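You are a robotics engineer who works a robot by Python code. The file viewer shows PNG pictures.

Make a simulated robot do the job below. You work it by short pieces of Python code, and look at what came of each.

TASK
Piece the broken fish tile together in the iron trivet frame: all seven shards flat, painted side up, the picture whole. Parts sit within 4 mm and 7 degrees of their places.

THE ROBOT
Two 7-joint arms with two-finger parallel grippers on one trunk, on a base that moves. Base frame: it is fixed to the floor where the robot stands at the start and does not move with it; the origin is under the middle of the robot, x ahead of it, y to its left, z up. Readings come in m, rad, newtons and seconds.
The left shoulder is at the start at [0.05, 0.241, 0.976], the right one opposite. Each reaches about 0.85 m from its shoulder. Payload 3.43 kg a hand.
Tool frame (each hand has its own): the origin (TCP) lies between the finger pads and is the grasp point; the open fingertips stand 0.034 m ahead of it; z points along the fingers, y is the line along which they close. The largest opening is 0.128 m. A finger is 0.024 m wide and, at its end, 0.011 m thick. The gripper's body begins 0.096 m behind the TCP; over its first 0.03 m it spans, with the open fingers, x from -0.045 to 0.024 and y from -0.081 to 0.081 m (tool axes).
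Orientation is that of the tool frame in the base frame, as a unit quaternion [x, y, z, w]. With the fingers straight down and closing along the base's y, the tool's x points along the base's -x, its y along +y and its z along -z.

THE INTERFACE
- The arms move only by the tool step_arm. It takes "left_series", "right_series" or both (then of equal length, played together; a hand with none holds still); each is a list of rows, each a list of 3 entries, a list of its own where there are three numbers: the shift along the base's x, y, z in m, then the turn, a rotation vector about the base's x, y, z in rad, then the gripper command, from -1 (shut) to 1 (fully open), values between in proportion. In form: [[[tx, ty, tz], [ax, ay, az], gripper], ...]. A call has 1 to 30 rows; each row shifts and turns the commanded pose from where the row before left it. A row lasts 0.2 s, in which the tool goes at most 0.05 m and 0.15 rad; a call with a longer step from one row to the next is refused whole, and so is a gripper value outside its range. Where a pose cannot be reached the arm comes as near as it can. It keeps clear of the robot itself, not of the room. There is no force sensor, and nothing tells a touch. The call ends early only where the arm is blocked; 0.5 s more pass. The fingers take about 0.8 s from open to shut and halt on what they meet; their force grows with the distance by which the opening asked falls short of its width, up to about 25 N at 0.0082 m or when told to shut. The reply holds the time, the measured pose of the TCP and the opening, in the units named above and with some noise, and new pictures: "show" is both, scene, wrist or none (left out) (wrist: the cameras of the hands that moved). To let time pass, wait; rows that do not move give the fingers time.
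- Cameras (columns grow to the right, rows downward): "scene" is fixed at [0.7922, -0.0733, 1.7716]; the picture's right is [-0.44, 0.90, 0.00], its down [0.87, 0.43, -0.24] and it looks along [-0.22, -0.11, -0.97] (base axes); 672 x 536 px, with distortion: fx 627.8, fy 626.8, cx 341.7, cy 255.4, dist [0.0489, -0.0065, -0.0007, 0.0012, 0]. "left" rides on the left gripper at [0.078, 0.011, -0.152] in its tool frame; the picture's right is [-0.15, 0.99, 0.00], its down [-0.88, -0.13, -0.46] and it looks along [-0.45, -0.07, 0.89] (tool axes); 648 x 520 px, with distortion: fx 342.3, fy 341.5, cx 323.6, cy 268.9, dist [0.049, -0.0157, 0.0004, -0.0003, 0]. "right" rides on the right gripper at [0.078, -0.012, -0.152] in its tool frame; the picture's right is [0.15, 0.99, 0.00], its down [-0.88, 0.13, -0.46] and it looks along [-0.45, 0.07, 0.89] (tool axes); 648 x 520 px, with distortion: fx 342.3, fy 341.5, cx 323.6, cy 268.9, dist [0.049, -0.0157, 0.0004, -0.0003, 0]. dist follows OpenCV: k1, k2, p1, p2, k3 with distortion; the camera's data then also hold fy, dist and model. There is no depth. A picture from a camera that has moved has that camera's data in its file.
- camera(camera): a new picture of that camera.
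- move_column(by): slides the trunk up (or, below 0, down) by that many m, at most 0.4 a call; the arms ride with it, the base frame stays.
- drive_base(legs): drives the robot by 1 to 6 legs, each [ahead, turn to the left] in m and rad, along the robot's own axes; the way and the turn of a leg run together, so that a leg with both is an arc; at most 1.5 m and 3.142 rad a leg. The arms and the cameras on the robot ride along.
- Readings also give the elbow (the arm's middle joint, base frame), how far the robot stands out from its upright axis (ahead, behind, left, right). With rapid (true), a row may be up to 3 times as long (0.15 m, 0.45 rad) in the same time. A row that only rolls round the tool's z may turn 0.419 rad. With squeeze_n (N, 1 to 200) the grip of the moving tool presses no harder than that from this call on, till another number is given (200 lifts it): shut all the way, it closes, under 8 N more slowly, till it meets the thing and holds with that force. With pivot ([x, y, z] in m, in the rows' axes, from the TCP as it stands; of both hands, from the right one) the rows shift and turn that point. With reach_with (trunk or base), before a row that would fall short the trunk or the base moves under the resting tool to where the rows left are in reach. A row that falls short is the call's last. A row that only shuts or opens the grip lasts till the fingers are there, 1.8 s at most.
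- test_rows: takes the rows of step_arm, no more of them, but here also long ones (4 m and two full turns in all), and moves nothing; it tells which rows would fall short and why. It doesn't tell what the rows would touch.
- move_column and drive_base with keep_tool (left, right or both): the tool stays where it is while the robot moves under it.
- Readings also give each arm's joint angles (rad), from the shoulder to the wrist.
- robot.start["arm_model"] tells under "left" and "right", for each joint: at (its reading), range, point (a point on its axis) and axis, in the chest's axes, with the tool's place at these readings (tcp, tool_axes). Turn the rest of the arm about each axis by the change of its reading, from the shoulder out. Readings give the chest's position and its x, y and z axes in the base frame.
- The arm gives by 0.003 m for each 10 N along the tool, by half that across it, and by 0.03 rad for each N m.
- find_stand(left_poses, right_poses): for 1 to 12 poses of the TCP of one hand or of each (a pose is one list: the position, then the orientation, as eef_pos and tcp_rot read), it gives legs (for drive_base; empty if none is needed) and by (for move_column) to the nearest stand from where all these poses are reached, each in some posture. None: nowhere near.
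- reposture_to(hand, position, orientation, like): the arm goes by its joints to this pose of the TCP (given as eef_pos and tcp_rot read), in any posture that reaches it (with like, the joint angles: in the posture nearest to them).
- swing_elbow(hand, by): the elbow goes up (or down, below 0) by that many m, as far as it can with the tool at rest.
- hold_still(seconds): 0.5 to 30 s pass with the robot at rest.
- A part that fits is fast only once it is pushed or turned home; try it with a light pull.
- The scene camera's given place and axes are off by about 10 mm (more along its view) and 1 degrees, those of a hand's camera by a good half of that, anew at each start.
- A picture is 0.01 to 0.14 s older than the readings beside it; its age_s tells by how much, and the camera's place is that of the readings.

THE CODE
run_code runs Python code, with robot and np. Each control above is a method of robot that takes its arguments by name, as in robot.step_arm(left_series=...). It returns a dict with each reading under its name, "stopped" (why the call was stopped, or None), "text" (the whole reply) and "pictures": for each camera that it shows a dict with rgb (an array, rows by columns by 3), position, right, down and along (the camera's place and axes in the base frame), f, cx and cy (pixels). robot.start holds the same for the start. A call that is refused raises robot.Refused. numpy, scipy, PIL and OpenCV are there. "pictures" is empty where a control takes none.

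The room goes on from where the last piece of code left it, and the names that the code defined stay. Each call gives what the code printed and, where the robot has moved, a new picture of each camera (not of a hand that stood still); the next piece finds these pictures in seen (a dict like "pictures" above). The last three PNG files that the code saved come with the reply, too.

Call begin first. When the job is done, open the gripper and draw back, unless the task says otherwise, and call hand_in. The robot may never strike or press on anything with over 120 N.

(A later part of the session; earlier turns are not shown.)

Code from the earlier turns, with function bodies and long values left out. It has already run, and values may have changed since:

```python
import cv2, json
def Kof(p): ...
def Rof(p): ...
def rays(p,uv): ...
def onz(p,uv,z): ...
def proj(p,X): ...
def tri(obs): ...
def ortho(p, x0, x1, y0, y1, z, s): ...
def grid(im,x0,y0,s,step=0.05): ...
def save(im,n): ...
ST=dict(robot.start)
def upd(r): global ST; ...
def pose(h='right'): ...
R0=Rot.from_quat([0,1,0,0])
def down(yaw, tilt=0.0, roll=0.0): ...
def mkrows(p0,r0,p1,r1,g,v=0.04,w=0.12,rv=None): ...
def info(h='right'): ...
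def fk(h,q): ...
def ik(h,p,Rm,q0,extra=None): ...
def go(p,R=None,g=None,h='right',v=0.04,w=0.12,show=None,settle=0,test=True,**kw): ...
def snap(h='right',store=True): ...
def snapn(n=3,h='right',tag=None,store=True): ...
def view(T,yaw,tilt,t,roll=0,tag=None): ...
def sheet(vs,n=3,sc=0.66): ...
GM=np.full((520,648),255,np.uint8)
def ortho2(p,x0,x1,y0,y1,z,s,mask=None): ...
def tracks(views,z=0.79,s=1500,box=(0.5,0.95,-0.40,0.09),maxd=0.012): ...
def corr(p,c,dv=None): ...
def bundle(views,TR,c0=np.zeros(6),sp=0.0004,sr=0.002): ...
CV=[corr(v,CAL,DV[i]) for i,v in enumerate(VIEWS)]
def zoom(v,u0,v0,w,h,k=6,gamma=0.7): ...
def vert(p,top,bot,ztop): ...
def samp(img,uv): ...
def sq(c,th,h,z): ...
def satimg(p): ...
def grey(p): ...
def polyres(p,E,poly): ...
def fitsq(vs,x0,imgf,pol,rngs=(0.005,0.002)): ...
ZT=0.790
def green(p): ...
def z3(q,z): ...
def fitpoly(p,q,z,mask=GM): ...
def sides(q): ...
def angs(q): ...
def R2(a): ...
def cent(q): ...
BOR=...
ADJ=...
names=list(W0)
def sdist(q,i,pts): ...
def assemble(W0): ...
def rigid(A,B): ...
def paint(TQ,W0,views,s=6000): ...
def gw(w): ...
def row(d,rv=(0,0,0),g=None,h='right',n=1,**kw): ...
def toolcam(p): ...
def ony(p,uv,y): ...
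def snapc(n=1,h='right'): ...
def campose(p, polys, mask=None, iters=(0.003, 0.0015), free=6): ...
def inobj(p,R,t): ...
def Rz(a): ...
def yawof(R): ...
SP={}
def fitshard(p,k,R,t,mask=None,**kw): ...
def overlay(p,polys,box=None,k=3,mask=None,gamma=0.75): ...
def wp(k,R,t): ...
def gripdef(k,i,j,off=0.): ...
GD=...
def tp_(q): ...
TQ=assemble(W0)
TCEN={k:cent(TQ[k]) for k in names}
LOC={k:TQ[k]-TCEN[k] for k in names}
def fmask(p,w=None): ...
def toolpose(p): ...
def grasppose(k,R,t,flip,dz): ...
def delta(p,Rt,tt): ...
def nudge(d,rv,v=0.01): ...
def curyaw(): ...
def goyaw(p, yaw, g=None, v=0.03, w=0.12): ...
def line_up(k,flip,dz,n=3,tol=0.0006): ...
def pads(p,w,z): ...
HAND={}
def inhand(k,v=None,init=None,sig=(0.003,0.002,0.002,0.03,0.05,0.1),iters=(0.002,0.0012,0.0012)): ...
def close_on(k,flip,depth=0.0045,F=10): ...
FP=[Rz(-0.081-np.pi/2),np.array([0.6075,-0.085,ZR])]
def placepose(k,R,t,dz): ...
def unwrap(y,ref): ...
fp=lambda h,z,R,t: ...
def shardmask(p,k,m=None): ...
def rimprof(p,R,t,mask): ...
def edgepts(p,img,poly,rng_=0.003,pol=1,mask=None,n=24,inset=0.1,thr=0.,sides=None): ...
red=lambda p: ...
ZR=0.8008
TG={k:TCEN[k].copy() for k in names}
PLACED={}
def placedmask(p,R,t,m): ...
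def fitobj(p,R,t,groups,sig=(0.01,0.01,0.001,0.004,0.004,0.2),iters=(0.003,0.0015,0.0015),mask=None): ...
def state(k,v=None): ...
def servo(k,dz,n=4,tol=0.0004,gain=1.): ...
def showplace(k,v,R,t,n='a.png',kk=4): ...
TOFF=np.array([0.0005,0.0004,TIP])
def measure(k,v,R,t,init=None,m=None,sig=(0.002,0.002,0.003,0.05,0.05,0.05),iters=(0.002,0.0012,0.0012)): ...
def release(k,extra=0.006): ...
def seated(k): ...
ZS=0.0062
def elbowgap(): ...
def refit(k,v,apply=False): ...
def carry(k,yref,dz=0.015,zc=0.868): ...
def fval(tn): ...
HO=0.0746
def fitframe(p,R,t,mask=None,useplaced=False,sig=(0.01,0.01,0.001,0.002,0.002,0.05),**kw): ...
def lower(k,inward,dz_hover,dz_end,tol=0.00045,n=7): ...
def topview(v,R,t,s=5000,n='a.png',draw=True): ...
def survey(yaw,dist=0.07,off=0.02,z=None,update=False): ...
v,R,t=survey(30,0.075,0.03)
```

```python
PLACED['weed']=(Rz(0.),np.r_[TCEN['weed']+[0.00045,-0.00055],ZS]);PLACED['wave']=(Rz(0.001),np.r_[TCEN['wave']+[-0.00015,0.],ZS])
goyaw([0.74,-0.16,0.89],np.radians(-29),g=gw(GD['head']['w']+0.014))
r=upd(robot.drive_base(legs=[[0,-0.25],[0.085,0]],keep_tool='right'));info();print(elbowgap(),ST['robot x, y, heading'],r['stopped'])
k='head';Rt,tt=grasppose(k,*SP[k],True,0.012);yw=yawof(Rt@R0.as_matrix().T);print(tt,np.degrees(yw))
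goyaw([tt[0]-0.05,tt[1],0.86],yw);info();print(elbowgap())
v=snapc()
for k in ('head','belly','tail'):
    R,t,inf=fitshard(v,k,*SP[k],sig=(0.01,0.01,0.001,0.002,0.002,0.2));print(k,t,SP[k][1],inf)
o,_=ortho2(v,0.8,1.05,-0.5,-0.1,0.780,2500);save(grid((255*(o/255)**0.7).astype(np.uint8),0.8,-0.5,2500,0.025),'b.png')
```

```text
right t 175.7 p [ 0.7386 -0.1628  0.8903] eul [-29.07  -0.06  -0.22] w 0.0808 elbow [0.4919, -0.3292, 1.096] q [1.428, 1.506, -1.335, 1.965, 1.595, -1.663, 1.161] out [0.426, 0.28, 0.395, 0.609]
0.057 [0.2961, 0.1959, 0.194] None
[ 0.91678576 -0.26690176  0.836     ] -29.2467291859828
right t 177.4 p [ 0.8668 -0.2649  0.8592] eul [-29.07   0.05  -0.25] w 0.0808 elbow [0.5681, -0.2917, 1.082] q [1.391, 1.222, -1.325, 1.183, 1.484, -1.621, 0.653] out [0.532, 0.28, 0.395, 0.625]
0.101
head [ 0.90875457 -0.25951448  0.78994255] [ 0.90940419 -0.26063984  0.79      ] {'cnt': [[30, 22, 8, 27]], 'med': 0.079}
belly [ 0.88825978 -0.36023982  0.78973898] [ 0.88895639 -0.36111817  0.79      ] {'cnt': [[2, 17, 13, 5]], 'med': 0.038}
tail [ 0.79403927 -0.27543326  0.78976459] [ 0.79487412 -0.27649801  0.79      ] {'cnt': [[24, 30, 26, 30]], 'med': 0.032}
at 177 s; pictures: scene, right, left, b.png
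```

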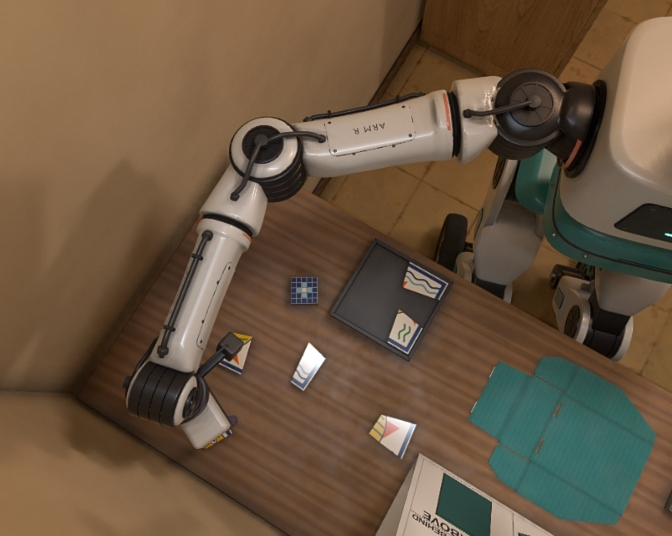

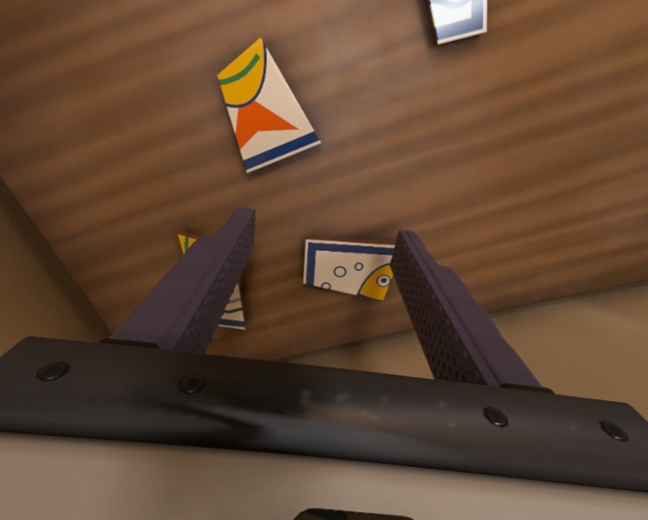

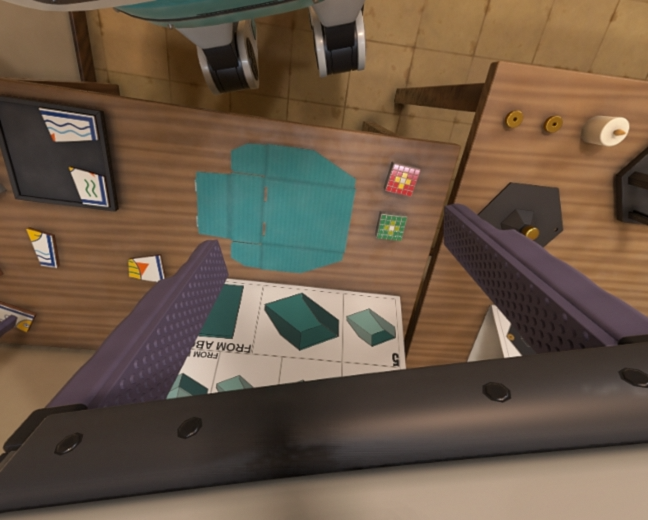

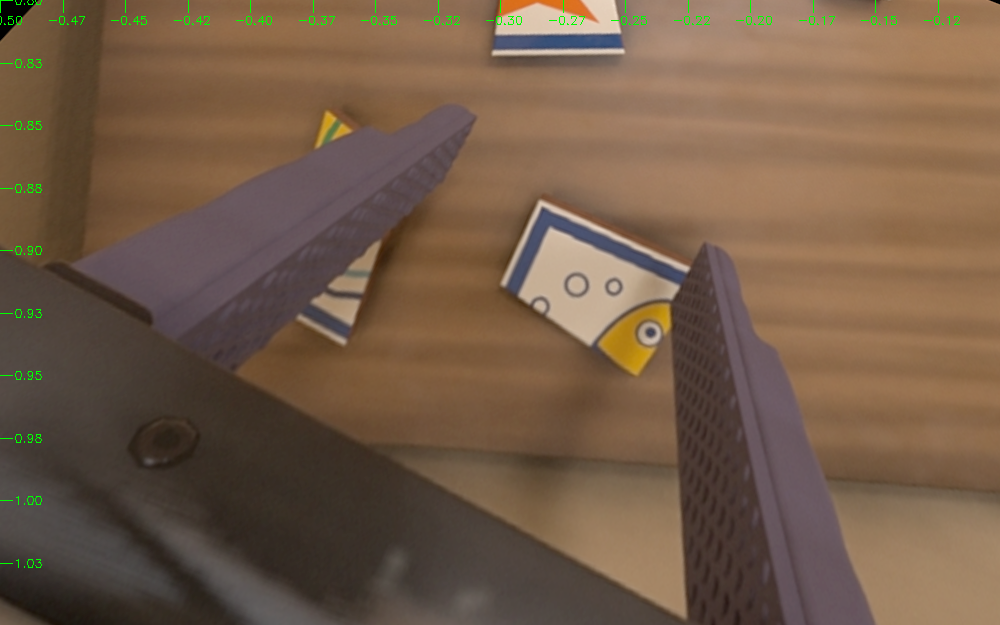

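```python
GD['head']=gripdef('head',0,2,0.006)
k='head';Rt,tt=grasppose(k,*SP[k],True,0.015);print(tt)
goyaw(tt+[-0.01,0,0.005],yw,v=0.01);goyaw(tt,yw,v=0.005)
v,R,t=line_up(k,True,0.010,n=2)
q,n,e=fitpoly(inobj(v,R,t),LOC[k],0,mask=fmask(v));print('shape',n,((q-LOC[k])*1000).round(2).tolist())
save(overlay(v,[wp(k,R,t)]+pads(v,v['w'],ZT),k=5),'b.png')
v=close_on(k,True,depth=0.0055)
row([-0.003,0,0.012],n=3);row([0,0,0],n=2);v=inhand(k);info();refit(k,v)
save(overlay(toolcam(v),[wp(k,*HAND[k])],k=5),'a.png')
```

```text
[ 0.91416909 -0.26543516  0.839     ]
head t [ 0.9078 -0.2609  0.7895] {'cnt': [[30, 22, 21, 30]], 'med': 0.047} d [-1.7 -1.  -5.7] rv [-0.003  0.002 -0.005]
head t [ 0.9088 -0.2613  0.7895] {'cnt': [[30, 23, 21, 30]], 'med': 0.04} d [-0.6  0.8 -1.1] rv [-0.003  0.003 -0.003]
shape [30 28 25 30] [[0.0, 0.03], [0.12, -0.05], [-0.17, 0.14], [0.02, -0.03]]
head t [ 0.9079 -0.2617  0.7906] {'cnt': [[30, 23, 21, 30]], 'med': 0.036} d [-0.4  0.9  0.2] rv [-0.004  0.002 -0.003]
head t [ 0.9086 -0.2605  0.789 ] {'cnt': [[30, 23, 21, 30]], 'med': 0.043} d [-0.7  0.2  0.4] rv [ 0.007 -0.003  0.005]
head t [ 0.9087 -0.2599  0.789 ] {'cnt': [[30, 23, 21, 30]], 'med': 0.036} d [ 0.2 -0.1 -0.5] rv [-0.004  0.001 -0.004]
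 before [ 6.24  1.8  28.99] -4.84
 in hand head t [ 6.07  1.54 29.23] tilt [ 0.0058 -0.0112] yaw -5.1 {'cnt': [[7, 23, 9, 30]], 'med': 0.04} w 0.0658
 in hand head t [ 6.06  1.54 29.26] tilt [ 0.0032 -0.0075] yaw -5.04 {'cnt': [[7, 20, 10, 30]], 'med': 0.054} w 0.0658
right t 186.5 p [ 0.911  -0.2639  0.8311] eul [-29.18   0.03   0.11] w 0.0658 elbow [0.611, -0.2523, 1.0729] q [1.381, 1.042, -1.347, 0.881, 1.463, -1.553, 0.532] out [0.574, 0.28, 0.396, 0.634]
refit [13 28 13 30] [[-0.04, -0.01], [0.03, 0.05], [-0.01, 0.05], [0.05, -0.13]]
at 187 s; pictures: scene, right, b.png, a.png
```

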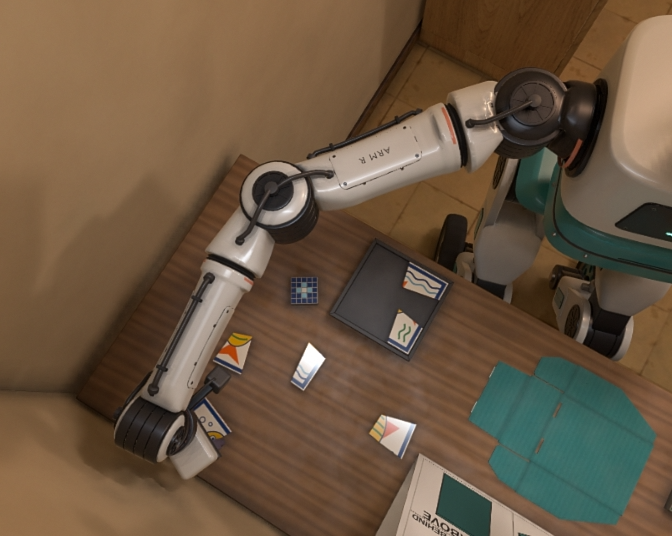

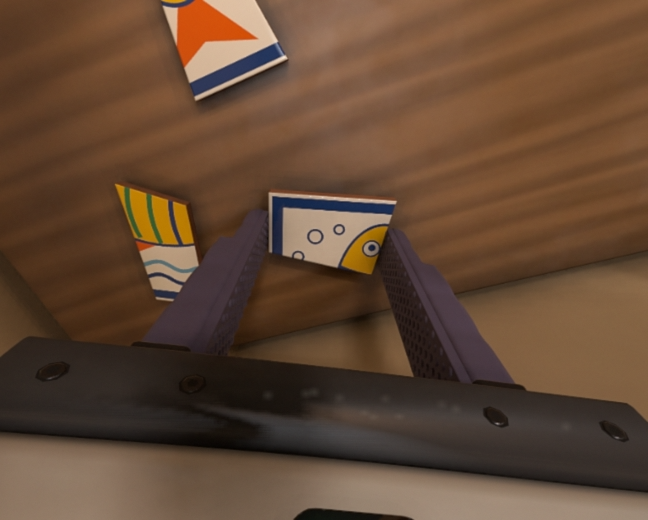

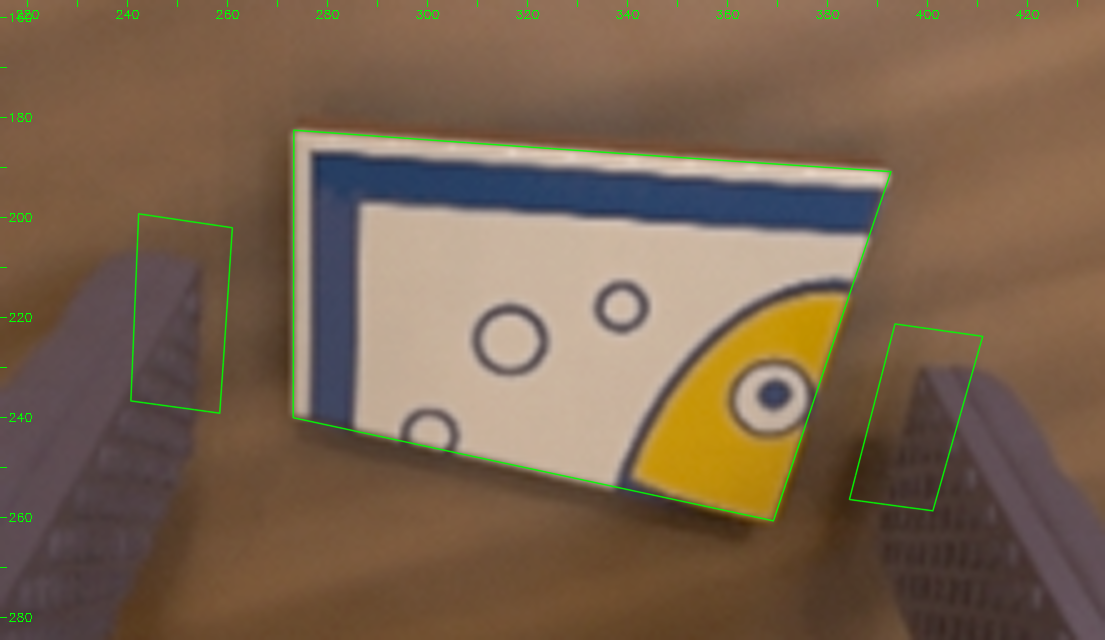

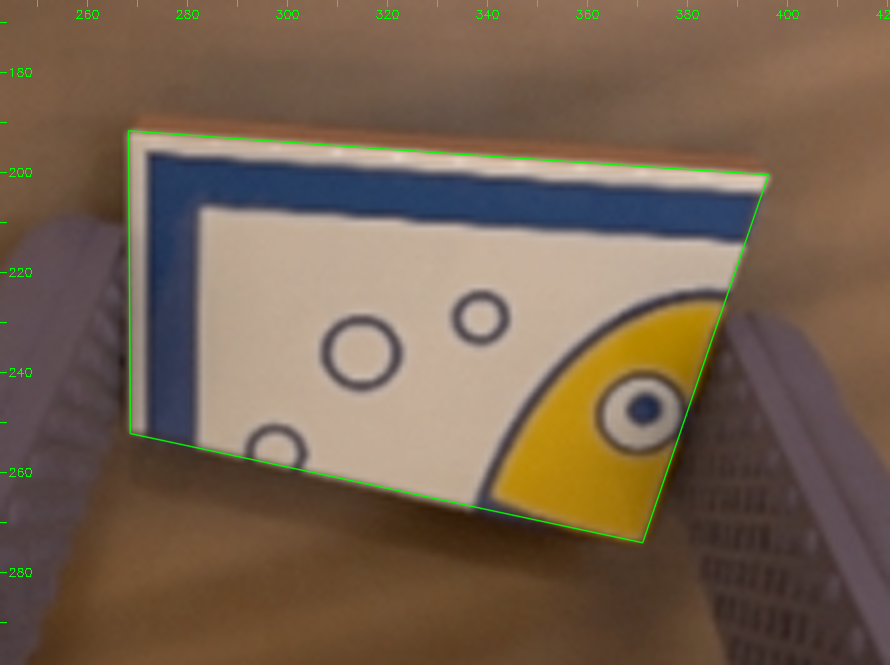

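```python
go(pose()[0]+[-0.04,0.01,0.03],v=0.015)
carry('head',80)
v,R,t=servo('head',0.008,n=3,gain=0.9,tol=0.0006);showplace('head',v,R,t)
for k in PLACED: measure(k,v,R,t)
```

```text
to [ 0.6381 -0.1288  0.8512] 80.07274210150577
 elbow 0.069 [1.34, 1.429, -1.29, 1.672, 1.538, -1.625, 0.312]
 elbow 0.048 [1.297, 1.592, -1.271, 2.042, 1.592, -1.599, -0.12]
 elbow 0.038 [1.302, 1.733, -1.285, 2.381, 1.613, -1.552, -0.546]
 in hand head t [ 5.94  1.51 29.21] tilt [ 0.0013 -0.0084] yaw -5.17 {'cnt': [[7, 21, 13, 30]], 'med': 0.063} w 0.0658
 frame [ 0.6074 -0.0849  0.8015] -95.04 {'cnt': [[18, 0, 18, 0], [0, 12, 0, 0], [13, 12, 10, 12]], 'med': 0.074}
 err mm [-0.3   0.78] deg 0.11 corner max 0.81 above seat [15.4 15.5 15.8 15.6] tips above rim [17.1 16.8]
 in hand head t [ 5.95  1.51 29.21] tilt [ 0.0022 -0.0086] yaw -5.18 {'cnt': [[7, 20, 13, 30]], 'med': 0.05} w 0.0658
 frame [ 0.6065 -0.0837  0.8008] -94.9 {'cnt': [[18, 0, 17, 0], [0, 19, 0, 0], [13, 10, 11, 0]], 'med': 0.1}
 err mm [ 0.22 -0.12] deg 0.04 corner max 0.24 above seat [8.2 8.4 8.6 8.4] tips above rim [10.   9.6]
  seated wave err mm [0.5  0.16] deg -0.05 top z [4.9 4.9 5.4 5.5] {'cnt': [[3, 0, 0, 2]], 'med': 0.014}
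  seated weed err mm [ 0.52 -0.36] deg 0.01 top z [5.2 5.4 4.6 4.6] {'cnt': [[0, 25, 30, 23]], 'med': 0.028}
at 196 s; pictures: scene, right, a.png
```

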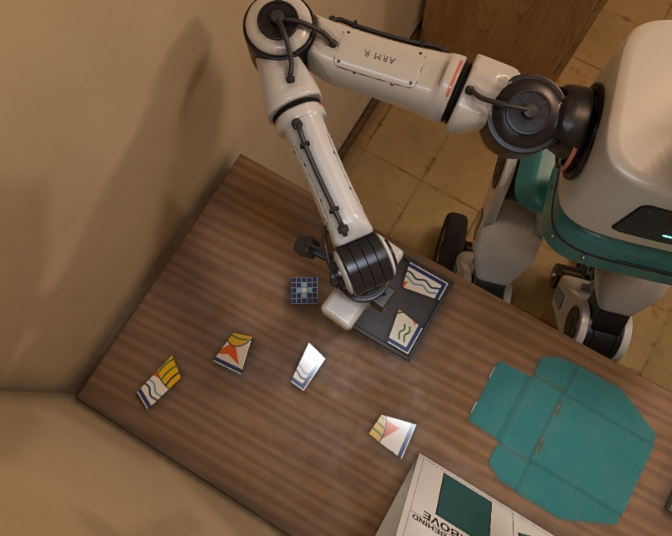

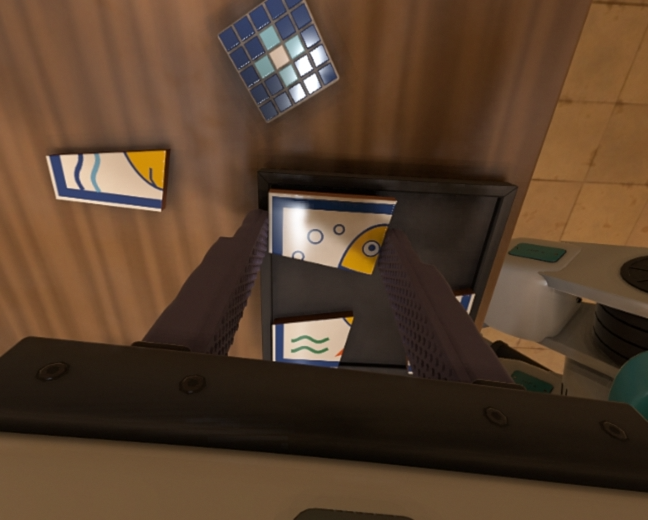

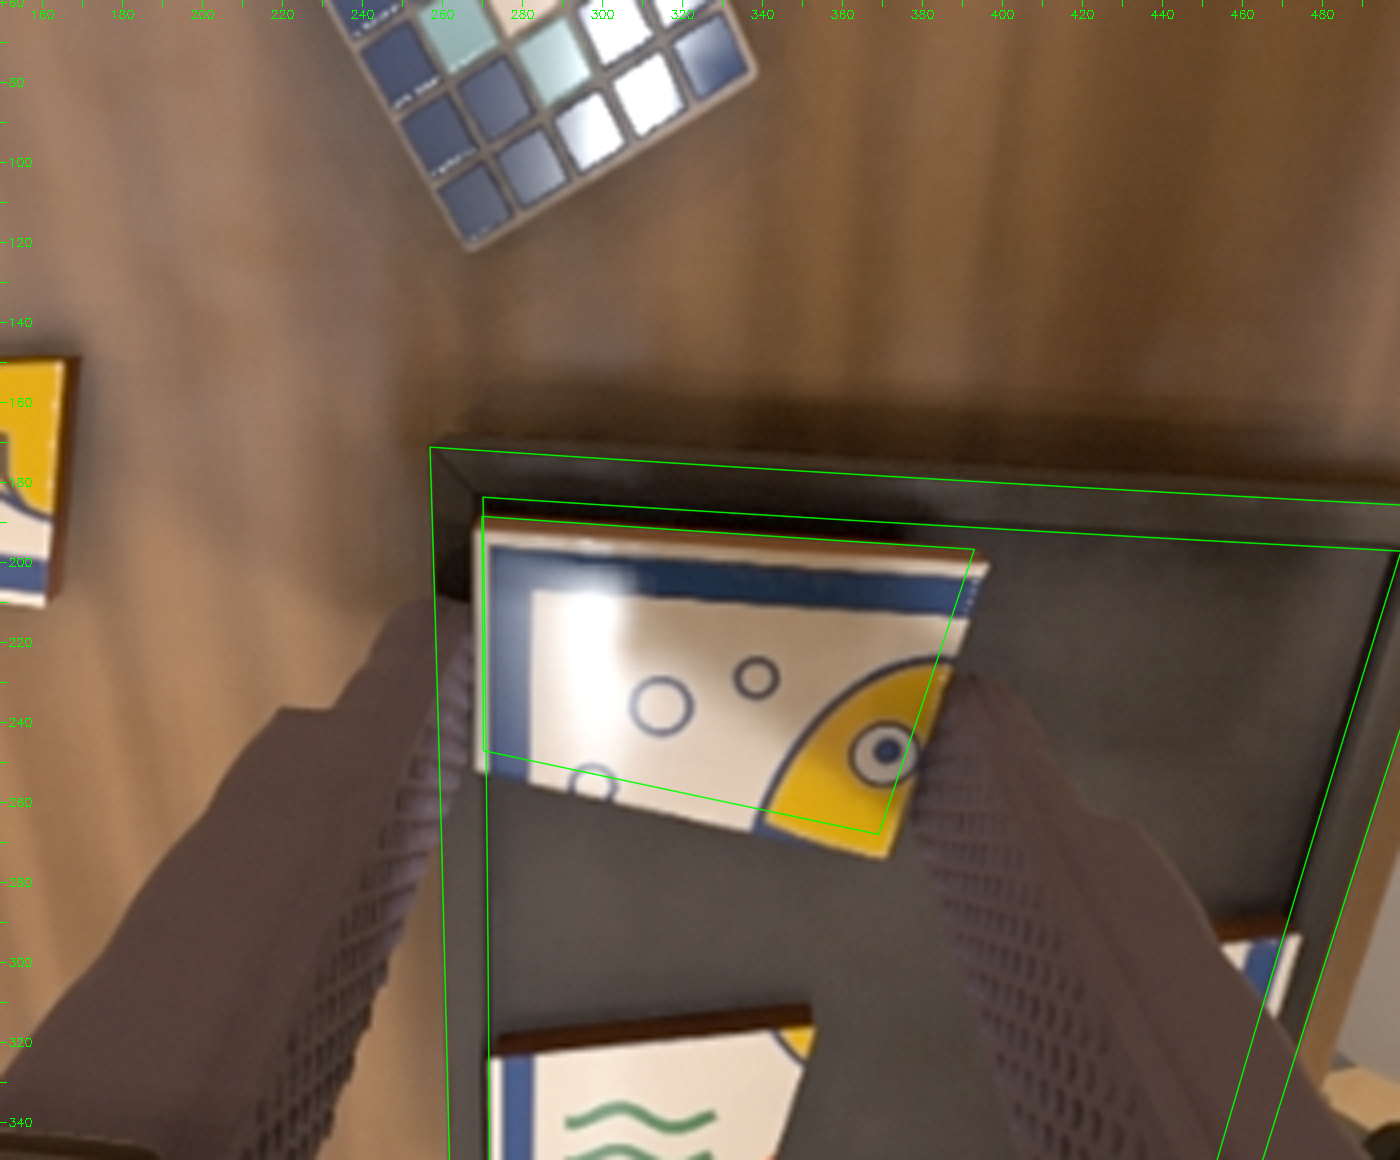

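```python
USEP=[True]
def state(k,v=None):
    if v is None:v=snapc()
    inhand(k,v);m=shardmask(v,k)
    R,t,inf=fitframe(v,*FP,mask=m,useplaced=USEP[0],iters=(0.004,0.002,0.0015,0.0015))
    FP[0]=Rz(yawof(R));FP[1]=np.r_[t[:2],ZR]
    Rt,tt=toolpose(v);Rh,th=HAND[k];Rs=R.T@Rt@Rh;ts=R.T@(Rt@th+tt-t)
    top=wp(k,Rs,ts);err=top[:,:2]-(LOC[k]+TG[k])
    tips=(np.array([[x,s*(v['w']/2+y),0] for s in(-1,1) for x in(-.012,.012) for y in (0,.011)])+TOFF)@Rt.T+tt;tips=(tips-t)@R
    print(' frame',t.round(4),round(np.degrees(yawof(R)),2),inf)
    print(' ERR mm',((ts[:2]-TG[k])*1000).round(2),'deg',round(np.degrees(yawof(Rs)),2),'corner max',(np.abs(err).max()*1000).round(2),'above seat',((top[:,2]-ZS)*1000).round(1),'tips above rim',(np.array([tips[:4,2].min(),tips[4:,2].min()])*1000).round(1))
    global LAST;LAST=(Rs,ts,tips)
    return v,R,t,np.abs(err).max(),ts[2]-ZS
ZS=0.006
for k in PLACED: PLACED[k][1][2]=ZS
v,R,t=lower('head',[-0.0007,-0.0007],0.0065,0.001)
```

```text
in hand head t [ 5.96  1.51 29.19] tilt [ 0.0019 -0.0079] yaw -5.17 {'cnt': [[7, 21, 13, 30]], 'med': 0.058} w 0.0658
 frame [ 0.6065 -0.0839  0.8001] -95.14 {'cnt': [[17, 0, 10, 0], [0, 10, 0, 0], [14, 10, 11, 2], [0, 0, 0, 0], [0, 24, 29, 24]], 'med': 0.1}
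 ERR mm [0.6  0.71] deg 0.27 corner max 0.8 above seat [9.5 9.6 9.5 9.3] tips above rim [11.  10.3]
 in hand head t [ 5.98  1.5  29.15] tilt [ 0.0032 -0.0089] yaw -5.17 {'cnt': [[7, 22, 13, 30]], 'med': 0.049} w 0.0658
 frame [ 0.6067 -0.0838  0.7994] -95.28 {'cnt': [[17, 0, 13, 0], [0, 9, 0, 0], [14, 12, 12, 0], [0, 0, 0, 0], [0, 24, 29, 22]], 'med': 0.08}
 ERR mm [-0.62  0.32] deg 0.4 corner max 0.86 above seat [7.4 7.1 7.2 7.5] tips above rim [8.5 8. ]
 in hand head t [ 5.98  1.51 29.16] tilt [ 0.0024 -0.0076] yaw -5.16 {'cnt': [[7, 21, 13, 30]], 'med': 0.057} w 0.0658
 frame [ 0.6077 -0.0842  0.7993] -95.16 {'cnt': [[18, 0, 12, 0], [0, 8, 0, 0], [14, 12, 12, 2], [0, 0, 0, 1], [0, 24, 28, 22]], 'med': 0.102}
 ERR mm [-0.15  0.17] deg -0.24 corner max 0.3 above seat [7.3 7.5 7.3 7.1] tips above rim [8.8 8. ]
 in hand head t [ 5.99  1.5  29.13] tilt [ 0.0021 -0.0085] yaw -5.17 {'cnt': [[7, 22, 13, 30]], 'med': 0.047} w 0.0658
 frame [ 0.606  -0.084   0.8009] -95.2 {'cnt': [[15, 0, 13, 0], [0, 9, 0, 0], [14, 12, 10, 0], [0, 0, 0, 0], [0, 24, 30, 21]], 'med': 0.095}
 ERR mm [-0.08  0.24] deg 0.34 corner max 0.36 above seat [5.5 5.6 6.1 6.1] tips above rim [6.9 6.9]
 in hand head t [ 5.99  1.5  29.12] tilt [ 0.0023 -0.0084] yaw -5.16 {'cnt': [[7, 22, 13, 30]], 'med': 0.054} w 0.0658
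 frame [ 0.606  -0.0841  0.801 ] -95.2 {'cnt': [[17, 0, 13, 0], [0, 8, 0, 0], [13, 12, 10, 0], [0, 0, 0, 0], [0, 24, 30, 21]], 'med': 0.086}
 ERR mm [-0.1   0.23] deg 0.32 corner max 0.35 above seat [5.5 5.6 6.1 6. ] tips above rim [6.9 6.9]
 in hand head t [ 6.01  1.51 29.1 ] tilt [ 0.0034 -0.0071] yaw -5.15 {'cnt': [[7, 21, 14, 30]], 'med': 0.053} w 0.0658
 frame [ 0.607  -0.0834  0.8009] -95.3 {'cnt': [[16, 0, 14, 0], [0, 6, 0, 0], [13, 11, 12, 0], [0, 0, 0, 3], [0, 21, 30, 18]], 'med': 0.106}
 ERR mm [-0.2   0.22] deg -0.17 corner max 0.31 above seat [2.9 2.8 2.4 2.4] tips above rim [4.1 3.1]
 in hand head t [ 6.02  1.51 29.07] tilt [ 0.0025 -0.0068] yaw -5.15 {'cnt': [[7, 21, 13, 30]], 'med': 0.057} w 0.0658
 frame [ 0.607  -0.0834  0.801 ] -95.3 {'cnt': [[16, 0, 13, 0], [0, 6, 0, 0], [14, 7, 12, 0], [0, 0, 0, 2], [0, 21, 30, 18]], 'med': 0.121}
 ERR mm [-0.91 -0.5 ] deg -0.17 corner max 1.02 above seat [2.9 2.8 2.4 2.4] tips above rim [4.1 3.1]
 in hand head t [ 6.02  1.5  29.1 ] tilt [ 0.0045 -0.0074] yaw -5.14 {'cnt': [[7, 22, 14, 30]], 'med': 0.057} w 0.0658
 frame [ 0.6073 -0.0848  0.7995] -95.32 {'cnt': [[16, 0, 13, 0], [0, 10, 0, 0], [14, 10, 12, 0], [0, 0, 0, 0], [0, 21, 29, 17]], 'med': 0.091}
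 ERR mm [0.04 0.12] deg -0.15 corner max 0.19 above seat [1.7 1.7 1.4 1.3] tips above rim [3. 2.]
at 200 s; pictures: scene, right
```

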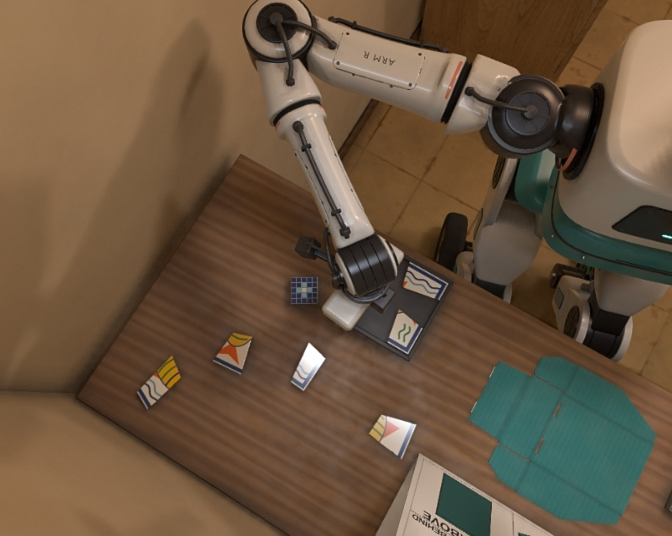

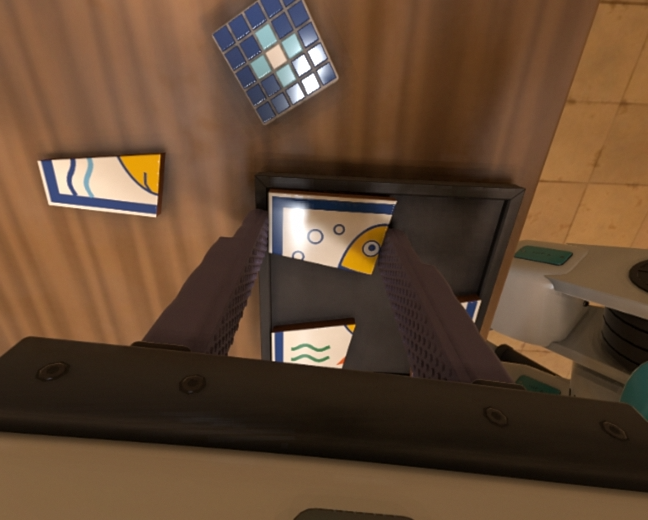

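```python
release('head');v,R,t=seated('head')
goyaw([0.70,-0.11,0.88],np.radians(30),g=1.0)
r=upd(robot.drive_base(legs=[[-0.08,0]],keep_tool='right'));print(elbowgap(),ST['robot x, y, heading'])
v,R,t=survey(5,0.07,0.025);a=topview(v,R,t,n=None)
v2,R2_,t2=survey(-85,0.07,0.025);b=topview(v2,R2_,t2,n=None);print(elbowgap());save(np.hstack([a,b]),'a.png')
```

```text
opened 0.0716
frame [ 0.6073 -0.0852  0.8016] -94.93 {'cnt': [[17, 0, 23, 25], [0, 23, 0, 0], [14, 11, 12, 12]], 'med': 0.076}
  seated head err mm [0.77 0.16] deg -0.14 top z [4.3 4.2 5.6 5.9] {'cnt': [[30, 19, 24, 30]], 'med': 0.05}
  seated head err mm [ 0.98 -0.01] deg -0.32 top z [6. 6. 6. 6.] {'cnt': [[30, 16, 23, 30]], 'med': 0.082}
0.076 [0.2161, 0.1777, 0.197]
frame [ 0.6065 -0.0854  0.8008] -94.93 {'cnt': [[29, 23, 29, 30], [14, 14, 14, 11]], 'med': 0.064}
  seated wave err mm [-0.56 -0.32] deg -0.02 top z [3.3 3.6 5.1 5. ] {'cnt': [[24, 28, 30, 30]], 'med': 0.043}
  seated weed err mm [ 0.19 -0.79] deg 0.02 top z [5.2 5.5 5.6 5.2] {'cnt': [[30, 23, 27, 30]], 'med': 0.038}
  seated head err mm [ 0.02 -0.45] deg -0.64 top z [5.  4.7 5.  5.4] {'cnt': [[27, 23, 23, 16]], 'med': 0.057}
frame [ 0.6068 -0.0858  0.8013] -94.86 {'cnt': [[23, 30, 30, 30], [7, 13, 14, 12]], 'med': 0.084}
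  seated wave err mm [-0.86 -0.04] deg 0.16 top z [5.4 5.7 4.6 4.3] {'cnt': [[24, 29, 30, 30]], 'med': 0.037}
  seated weed err mm [-0.26 -0.35] deg -0.16 top z [4.2 4.8 4.9 4.1] {'cnt': [[30, 27, 26, 30]], 'med': 0.036}
  seated head err mm [-0.35 -0.41] deg -0.53 top z [5.1 4.9 5.2 5.5] {'cnt': [[30, 21, 21, 30]], 'med': 0.05}
0.036
at 213 s; pictures: scene, right, left, a.png
```

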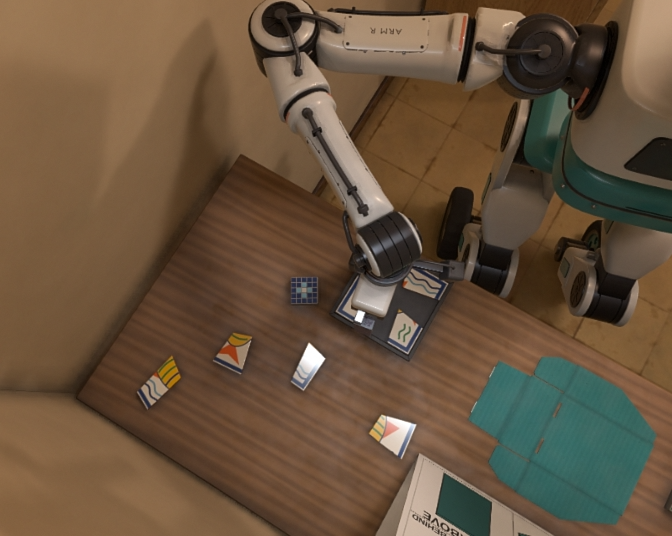

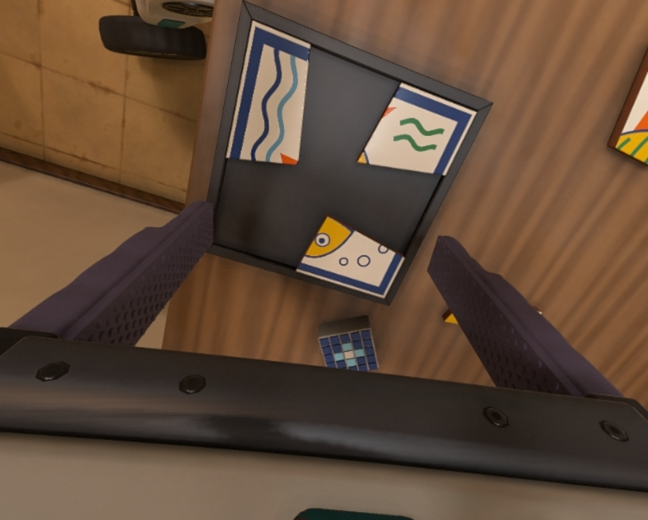

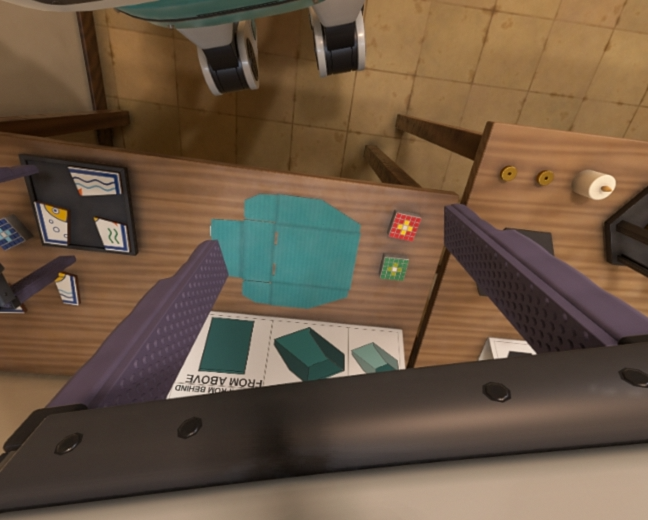

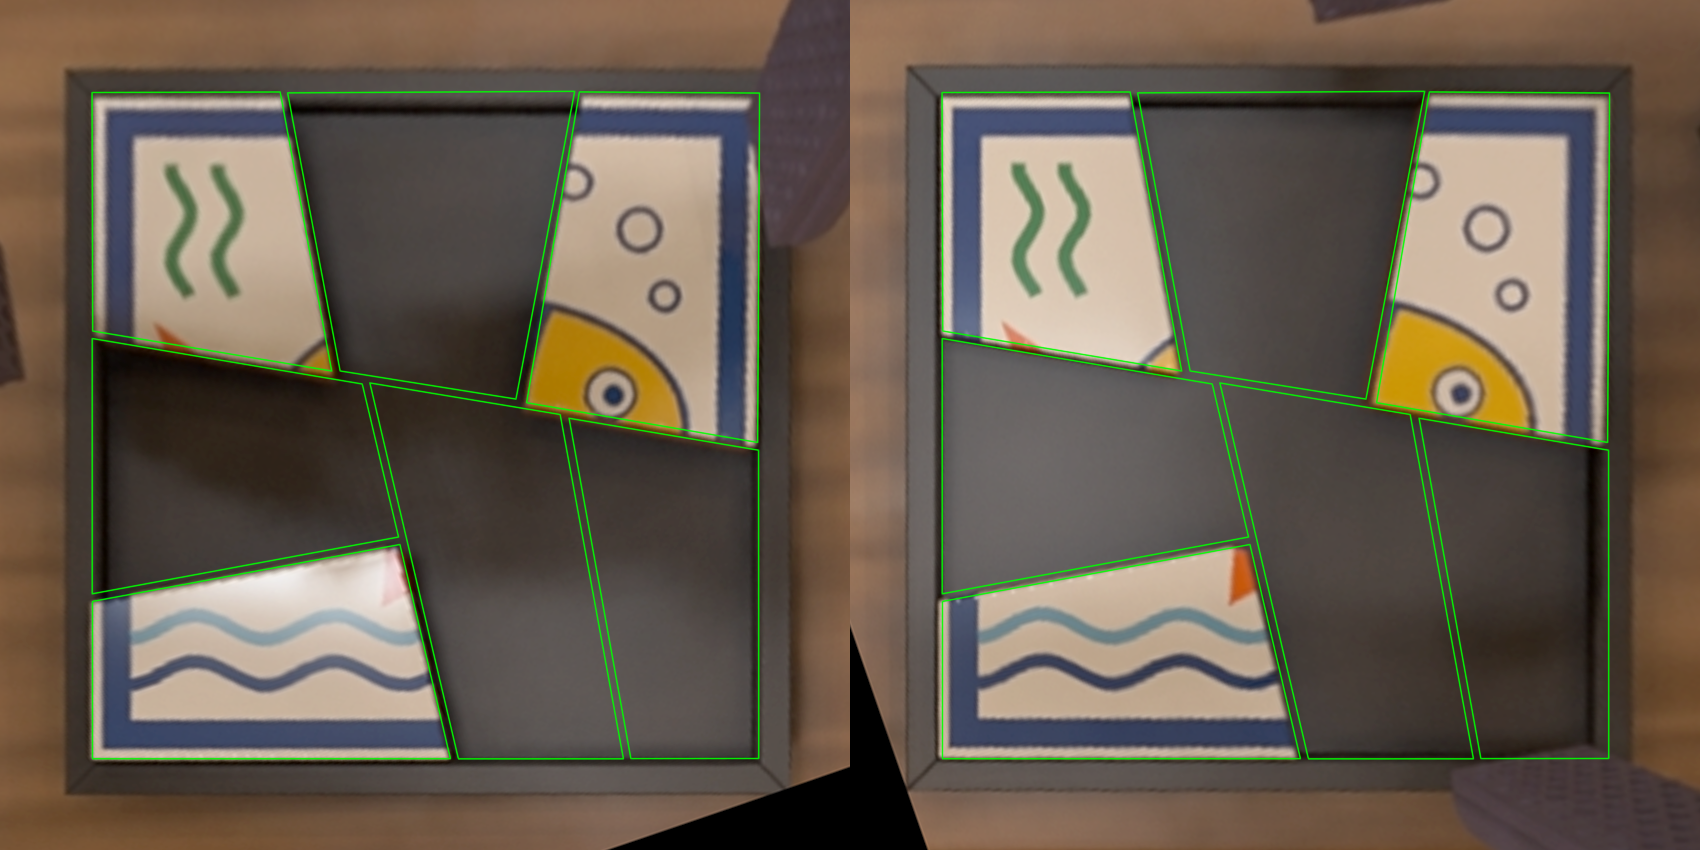

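```python
ZS=0.0052
SV=[(v,R,t),(v2,R2_,t2)]
def update_placed(SV,ks=None):
    for k in (ks or list(PLACED)):
        o=[]
        for v,R,t in SV:
            Rk,tk=PLACED[k]
            Rs,ts,inf=fitshard(inobj(v,R,t),k,Rk,np.r_[tk[:2],ZS],sig=(0.002,0.002,0.0002,0.002,0.002,0.05),iters=(0.0015,0.001,0.001));o.append([*ts[:2],yawof(Rs)])
        o=np.array(o);m=o.mean(0);PLACED[k]=(Rz(m[2]),np.r_[m[:2],ZS]);print(k,[(((a[:2]-TCEN[k])*1000).round(2).tolist(),round(np.degrees(a[2]),2)) for a in o])
update_placed(SV)
HI=0.0676
ADJ2=ADJ+[('weed',1,'tail',0),('fin',0,'tail',0),('head',2,'belly',3)]
def gaps(k,Q,only=None):
    # gaps at both ends of each shared edge
    out=[]
    for a,i,b,j in ADJ+[('fin',0,'tail',0),('head',2,'belly',3)]:
        if k not in (a,b): continue
        if a!=k: a,i,b,j=b,j,a,i
        if only is not None and b not in only: continue
        A,B=Q[a][i],Q[a][(i+1)%4];C,D=Q[b][j],Q[b][(j+1)%4];t=(B-A)/np.linalg.norm(B-A);n=np.array([t[1],-t[0]])
        s0,s1=max(0,(D-A)@t),min((B-A)@t,(C-A)@t)
        for s in (s0,s1):
            f=(s-(D-A)@t)/((C-D)@t);out.append((b,(D+f*(C-D)-A)@n))
    for i,a in BOR[k]:
        n=np.array([np.sin(np.radians(a)),-np.cos(np.radians(a))])
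        out+=[('rim',HI-q@n) for q in Q[k][[i,(i+1)%4]]]
    return out
def curQ():
    return {k:(wp(k,*PLACED[k])[:,:2] if k in PLACED else LOC[k]+TCEN[k]) for k in names}
TGA={}
def target(k):
    from scipy.optimize import minimize
    Q=curQ()
    def f(x):
        Q[k]=LOC[k]@R2(x[2]/30).T+TCEN[k]+x[:2]/1000
        return sum(np.exp(-g*1000/0.6)*(1 if b in PLACED or b=='rim' else 0.7) for b,g in gaps(k,Q))
    x=minimize(f,np.zeros(3)).x;f(x);print(k,'target offset',x[:2].round(2),round(np.degrees(x[2]/30),2),[(b,round(g*1000,1)) for b,g in gaps(k,Q)])
    TGA[k]=(TCEN[k]+x[:2]/1000,x[2]/30);return x
for k in ('glare','tail','fin','belly'): target(k)
k='glare';Rt,tt=grasppose(k,*SP[k],True,0.014);yw=yawof(Rt@R0.as_matrix().T);print(tt,np.degrees(yw))
goyaw(np.r_[tt[:2],0.875],yw,g=gw(GD[k]['w']+0.016));goyaw(tt,yw,v=0.01)
v,R,t=line_up(k,True,0.010,n=2)
v=close_on(k,True,depth=0.0048)
row([0,0,0.012],n=3);row([0,0,0],n=2);v=inhand(k);info();refit(k,v)
save(overlay(toolcam(v),[wp(k,*HAND[k])],k=5),'a.png')
```

```text
wave [([-0.46, -0.26], np.float64(0.05)), ([-0.78, -0.01], np.float64(0.07))]
weed [([0.13, -0.73], np.float64(0.03)), ([-0.25, -0.5], np.float64(-0.11))]
head [([0.05, -0.47], np.float64(-0.57)), ([-0.28, -0.43], np.float64(-0.43))]
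glare target offset [-0.51  0.09] 0.05 [('head', np.float64(0.8)), ('head', np.float64(1.3)), ('belly', np.float64(1.1)), ('belly', np.float64(1.0)), ('rim', np.float64(1.1)), ('rim', np.float64(1.1)), ('rim', np.float64(1.4)), ('rim', np.float64(1.5))]
tail target offset [ 0.29 -0.4 ] 0.01 [('weed', np.float64(1.2)), ('weed', np.float64(1.2)), ('wave', np.float64(1.1)), ('wave', np.float64(1.1)), ('belly', np.float64(1.3)), ('belly', np.float64(1.3)), ('fin', np.float64(2.2)), ('fin', np.float64(2.2)), ('rim', np.float64(1.2)), ('rim', np.float64(1.2))]
fin target offset [-0.06 -0.21] -0.04 [('weed', np.float64(1.5)), ('weed', np.float64(1.7)), ('head', np.float64(2.0)), ('head', np.float64(1.2)), ('belly', np.float64(1.2)), ('belly', np.float64(1.4)), ('tail', np.float64(1.6)), ('tail', np.float64(1.7)), ('rim', np.float64(1.0)), ('rim', np.float64(1.3))]
belly target offset [-0.05 -0.07] 0.06 [('glare', np.float64(1.5)), ('glare', np.float64(1.7)), ('wave', np.float64(2.1)), ('wave', np.float64(2.1)), ('tail', np.float64(1.4)), ('tail', np.float64(1.4)), ('fin', np.float64(1.7)), ('fin', np.float64(1.5)), ('head', np.float64(0.9)), ('head', np.float64(1.0)), ('rim', np.float64(0.9)), ('rim', np.float64(0.9))]
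[ 0.77229544 -0.16030648  0.838     ] -3.504986357689933
glare t [ 0.7642 -0.1607  0.7902] {'cnt': [[28, 30, 30, 29]], 'med': 0.05} d [-0.4 -0.  -4.7] rv [0.004 0.    0.002]
glare t [ 0.7639 -0.1588  0.7908] {'cnt': [[28, 30, 30, 30]], 'med': 0.039} d [-0.4  0.   0.9] rv [0.004 0.001 0.003]
glare t [ 0.7637 -0.1609  0.7894] {'cnt': [[28, 30, 30, 28]], 'med': 0.033} d [-0.2 -0.1  0.1] rv [0.004 0.001 0.003]
glare t [ 0.7645 -0.1601  0.7898] {'cnt': [[28, 30, 30, 29]], 'med': 0.033} d [ 0.3 -0.1 -0.3] rv [0.004 0.002 0.002]
 before [ 8.3  -0.05 29.43] 95.0
 in hand glare t [ 8.45 -0.38 29.8 ] tilt [0.0032 0.0161] yaw 95.12 {'cnt': [[22, 30, 21, 26]], 'med': 0.037} w 0.0312
 in hand glare t [ 8.5  -0.36 29.69] tilt [-0.0007  0.0207] yaw 95.08 {'cnt': [[22, 29, 16, 26]], 'med': 0.042} w 0.0312
right t 224.1 p [ 0.773  -0.16    0.8304] eul [-3.67  0.12  0.23] w 0.0312 elbow [0.5043, -0.2926, 1.0586] q [1.243, 1.148, -1.215, 1.497, 1.44, -1.616, 0.581] out [0.527, 0.28, 0.394, 0.578]
refit [22 30 19 27] [[-0.02, 0.01], [0.05, -0.01], [-0.06, 0.01], [0.02, -0.03]]
at 224 s; pictures: scene, right, a.png
```

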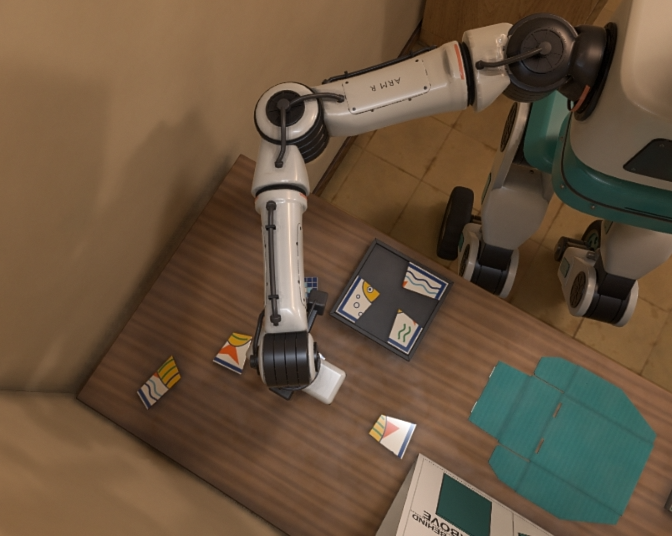

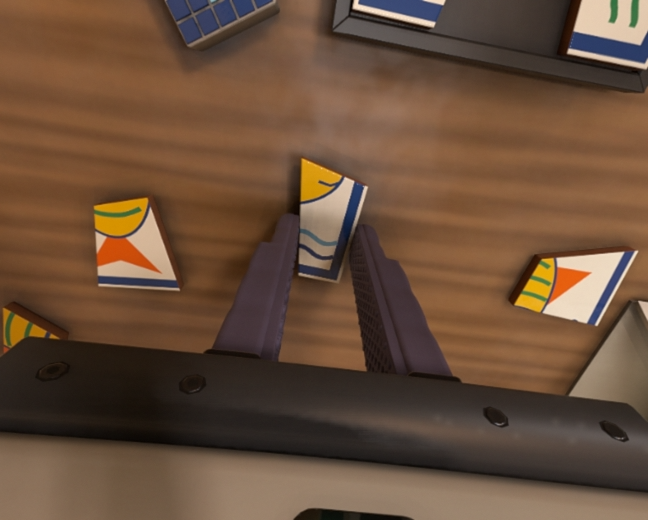

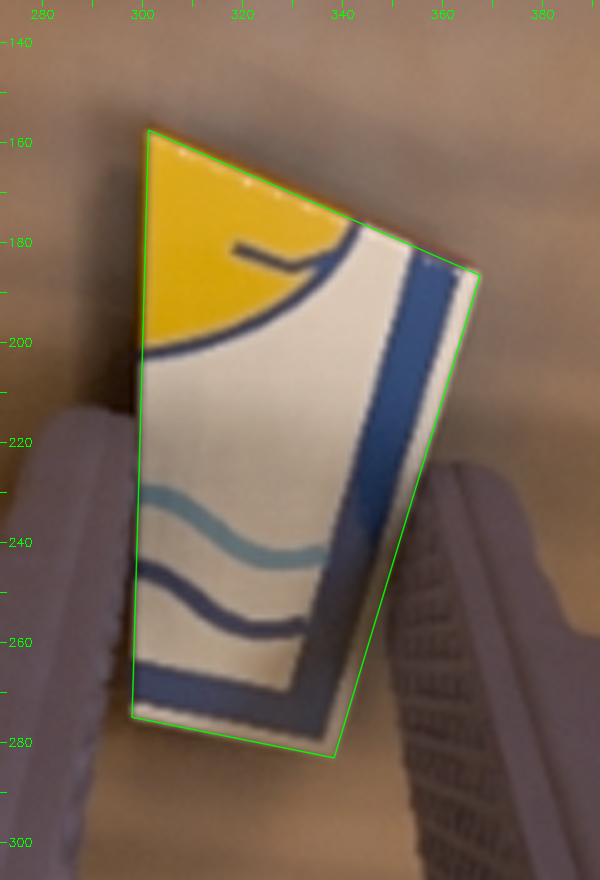

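```python
def inhand(k,v=None,sig=(0.003,0.002,0.002,0.004,0.02,0.1),iters=(0.002,0.0012,0.0012)):
    if v is None:v=snapc()
    R,t=HAND[k]
    R=Rz(yawof(R))@np.diag([1.,-1,-1])
    m=255-cv2.erode(255-fmask(v),np.ones((5,5),np.uint8))
    R,t,inf=fitshard(toolcam(v),k,R,t,mask=m,sig=sig,iters=iters);HAND[k]=(R,t)
    n=R[:,2];print(' in hand',k,'t',(t*1000).round(2),'tilt',(n[:2]).round(4),'yaw',round(np.degrees(np.arctan2(R[1,0],R[0,0])),2),inf,'w',v['w'])
    return v
inhand('glare',v)
ANG={k:0. for k in names}
def placepose(k,R,t,dz):
    Rh,th=HAND[k]
    Rt=R@Rz(ANG[k])@Rh.T
    return Rt,t+R@np.r_[TG[k],ZS+dz]-Rt@th
def state(k,v=None):
    if v is None:v=snapc()
    inhand(k,v);m=shardmask(v,k)
    R,t,inf=fitframe(v,*FP,mask=m,useplaced=USEP[0],iters=(0.004,0.002,0.0015,0.0015))
    FP[0]=Rz(yawof(R));FP[1]=np.r_[t[:2],ZR]
    Rt,tt=toolpose(v);Rh,th=HAND[k];Rs=R.T@Rt@Rh;ts=R.T@(Rt@th+tt-t)
    top=wp(k,Rs,ts);err=top[:,:2]-(LOC[k]@R2(ANG[k]).T+TG[k])
    tips=(np.array([[x,s*(v['w']/2+y),0] for s in(-1,1) for x in(-.012,.012) for y in (0,.011)])+TOFF)@Rt.T+tt;tips=(tips-t)@R
    print(' frame',t.round(4),round(np.degrees(yawof(R)),2),inf)
    Q=curQ();Q[k]=top[:,:2];g=gaps(k,Q,list(PLACED));gm={}
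    for b,x in g: gm[b]=min(gm.get(b,9),round(float(x)*1000,1))
    print(' ERR mm',((ts[:2]-TG[k])*1000).round(2),'deg',round(np.degrees(yawof(Rs)-ANG[k]),2),'max',(np.abs(err).max()*1000).round(2),'above seat',((top[:,2]-ZS)*1000).round(1),'tips above rim',(np.array([tips[:4,2].min(),tips[4:,2].min()])*1000).round(1),gm)
    global LAST;LAST=(Rs,ts,tips,gm)
    return v,R,t,np.abs(err).max(),ts[2]-ZS
go([0.765,-0.15,0.868],v=0.012)
r=upd(robot.drive_base(legs=[[0,0.16]],keep_tool='right'));print(elbowgap(),ST['robot x, y, heading'])
TG['glare']=TCEN['glare']+[-0.0001,-0.0001]
carry('glare',181,dz=0.02)
v,R,t=servo('glare',0.012,n=4,gain=0.8,tol=0.0004);showplace('glare',v,R,t);info()
```

```text
in hand glare t [ 8.46 -0.38 29.86] tilt [0.0021 0.002 ] yaw 95.03 {'cnt': [[21, 29, 16, 26]], 'med': 0.044} w 0.0312
0.085 [0.2186, 0.1773, 0.352]
to [ 0.5619 -0.1335  0.8558] 180.1677861375803
 elbow 0.058 [1.143, 1.653, -1.138, 1.991, 1.604, -1.553, -0.309]
 elbow 0.046 [1.133, 1.843, -1.169, 2.248, 1.646, -1.482, -1.304]
 elbow 0.034 [1.189, 2.028, -1.229, 2.48, 1.663, -1.435, -2.318]
 in hand glare t [ 8.42 -0.39 29.92] tilt [-0.0076  0.0003] yaw 94.94 {'cnt': [[17, 30, 26, 24]], 'med': 0.056} w 0.0312
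 frame [ 0.6073 -0.0857  0.8006] -94.96 {'cnt': [[4, 17, 3, 24], [1, 0, 0, 12], [25, 27, 30, 30], [17, 26, 25, 0], [30, 15, 21, 30]], 'med': 0.078}
 ERR mm [ 0.79 -1.22] deg -0.05 max 1.24 above seat [20.8 20.2 20.3 20.9] tips above rim [21.6 21.8] {'head': 2.0, 'rim': -0.3}
 in hand glare t [ 8.42 -0.41 29.76] tilt [0.0009 0.0008] yaw 94.97 {'cnt': [[19, 30, 26, 26]], 'med': 0.05} w 0.0312
 frame [ 0.6071 -0.085   0.8025] -94.88 {'cnt': [[0, 22, 2, 17], [0, 0, 1, 10], [25, 27, 30, 30], [17, 27, 25, 0], [30, 16, 3, 30]], 'med': 0.086}
 ERR mm [-0.18  0.38] deg -0.11 max 0.42 above seat [13.  13.8 13.8 13. ] tips above rim [14.3 14.3] {'head': 0.6, 'rim': 1.2}
 in hand glare t [ 8.4  -0.4  29.81] tilt [0.0013 0.0008] yaw 94.97 {'cnt': [[19, 30, 26, 26]], 'med': 0.044} w 0.0312
 frame [ 0.6072 -0.0855  0.8002] -94.87 {'cnt': [[3, 22, 3, 23], [0, 0, 0, 9], [26, 28, 30, 30], [16, 26, 24, 0], [30, 13, 5, 30]], 'med': 0.081}
 ERR mm [ 0.29 -0.53] deg 0.42 max 0.69 above seat [12.3 12.3 12.3 12.3] tips above rim [13.2 13.3] {'head': 1.3, 'rim': 0.3}
 in hand glare t [ 8.39 -0.4  29.87] tilt [0.0022 0.0007] yaw 94.97 {'cnt': [[19, 30, 26, 26]], 'med': 0.047} w 0.0312
 frame [ 0.6059 -0.084   0.8014] -94.94 {'cnt': [[1, 21, 3, 21], [0, 0, 1, 11], [26, 28, 30, 30], [17, 27, 24, 0], [30, 16, 4, 30]], 'med': 0.078}
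 ERR mm [-0.1  0.3] deg -0.08 max 0.33 above seat [12.1 12.2 12.2 12.2] tips above rim [13.1 13.3] {'head': 0.7, 'rim': 1.1}
right t 239.6 p [ 0.5636 -0.1338  0.8488] eul [ 1.8e+02  1.1e-01 -1.1e-01] w 0.0312 elbow [0.3496, -0.3382, 1.1442] q [1.15, 2.012, -1.293, 2.473, 1.599, -1.367, -2.309] out [0.349, 0.28, 0.393, 0.594]
at 240 s; pictures: scene, right, left, a.png
```

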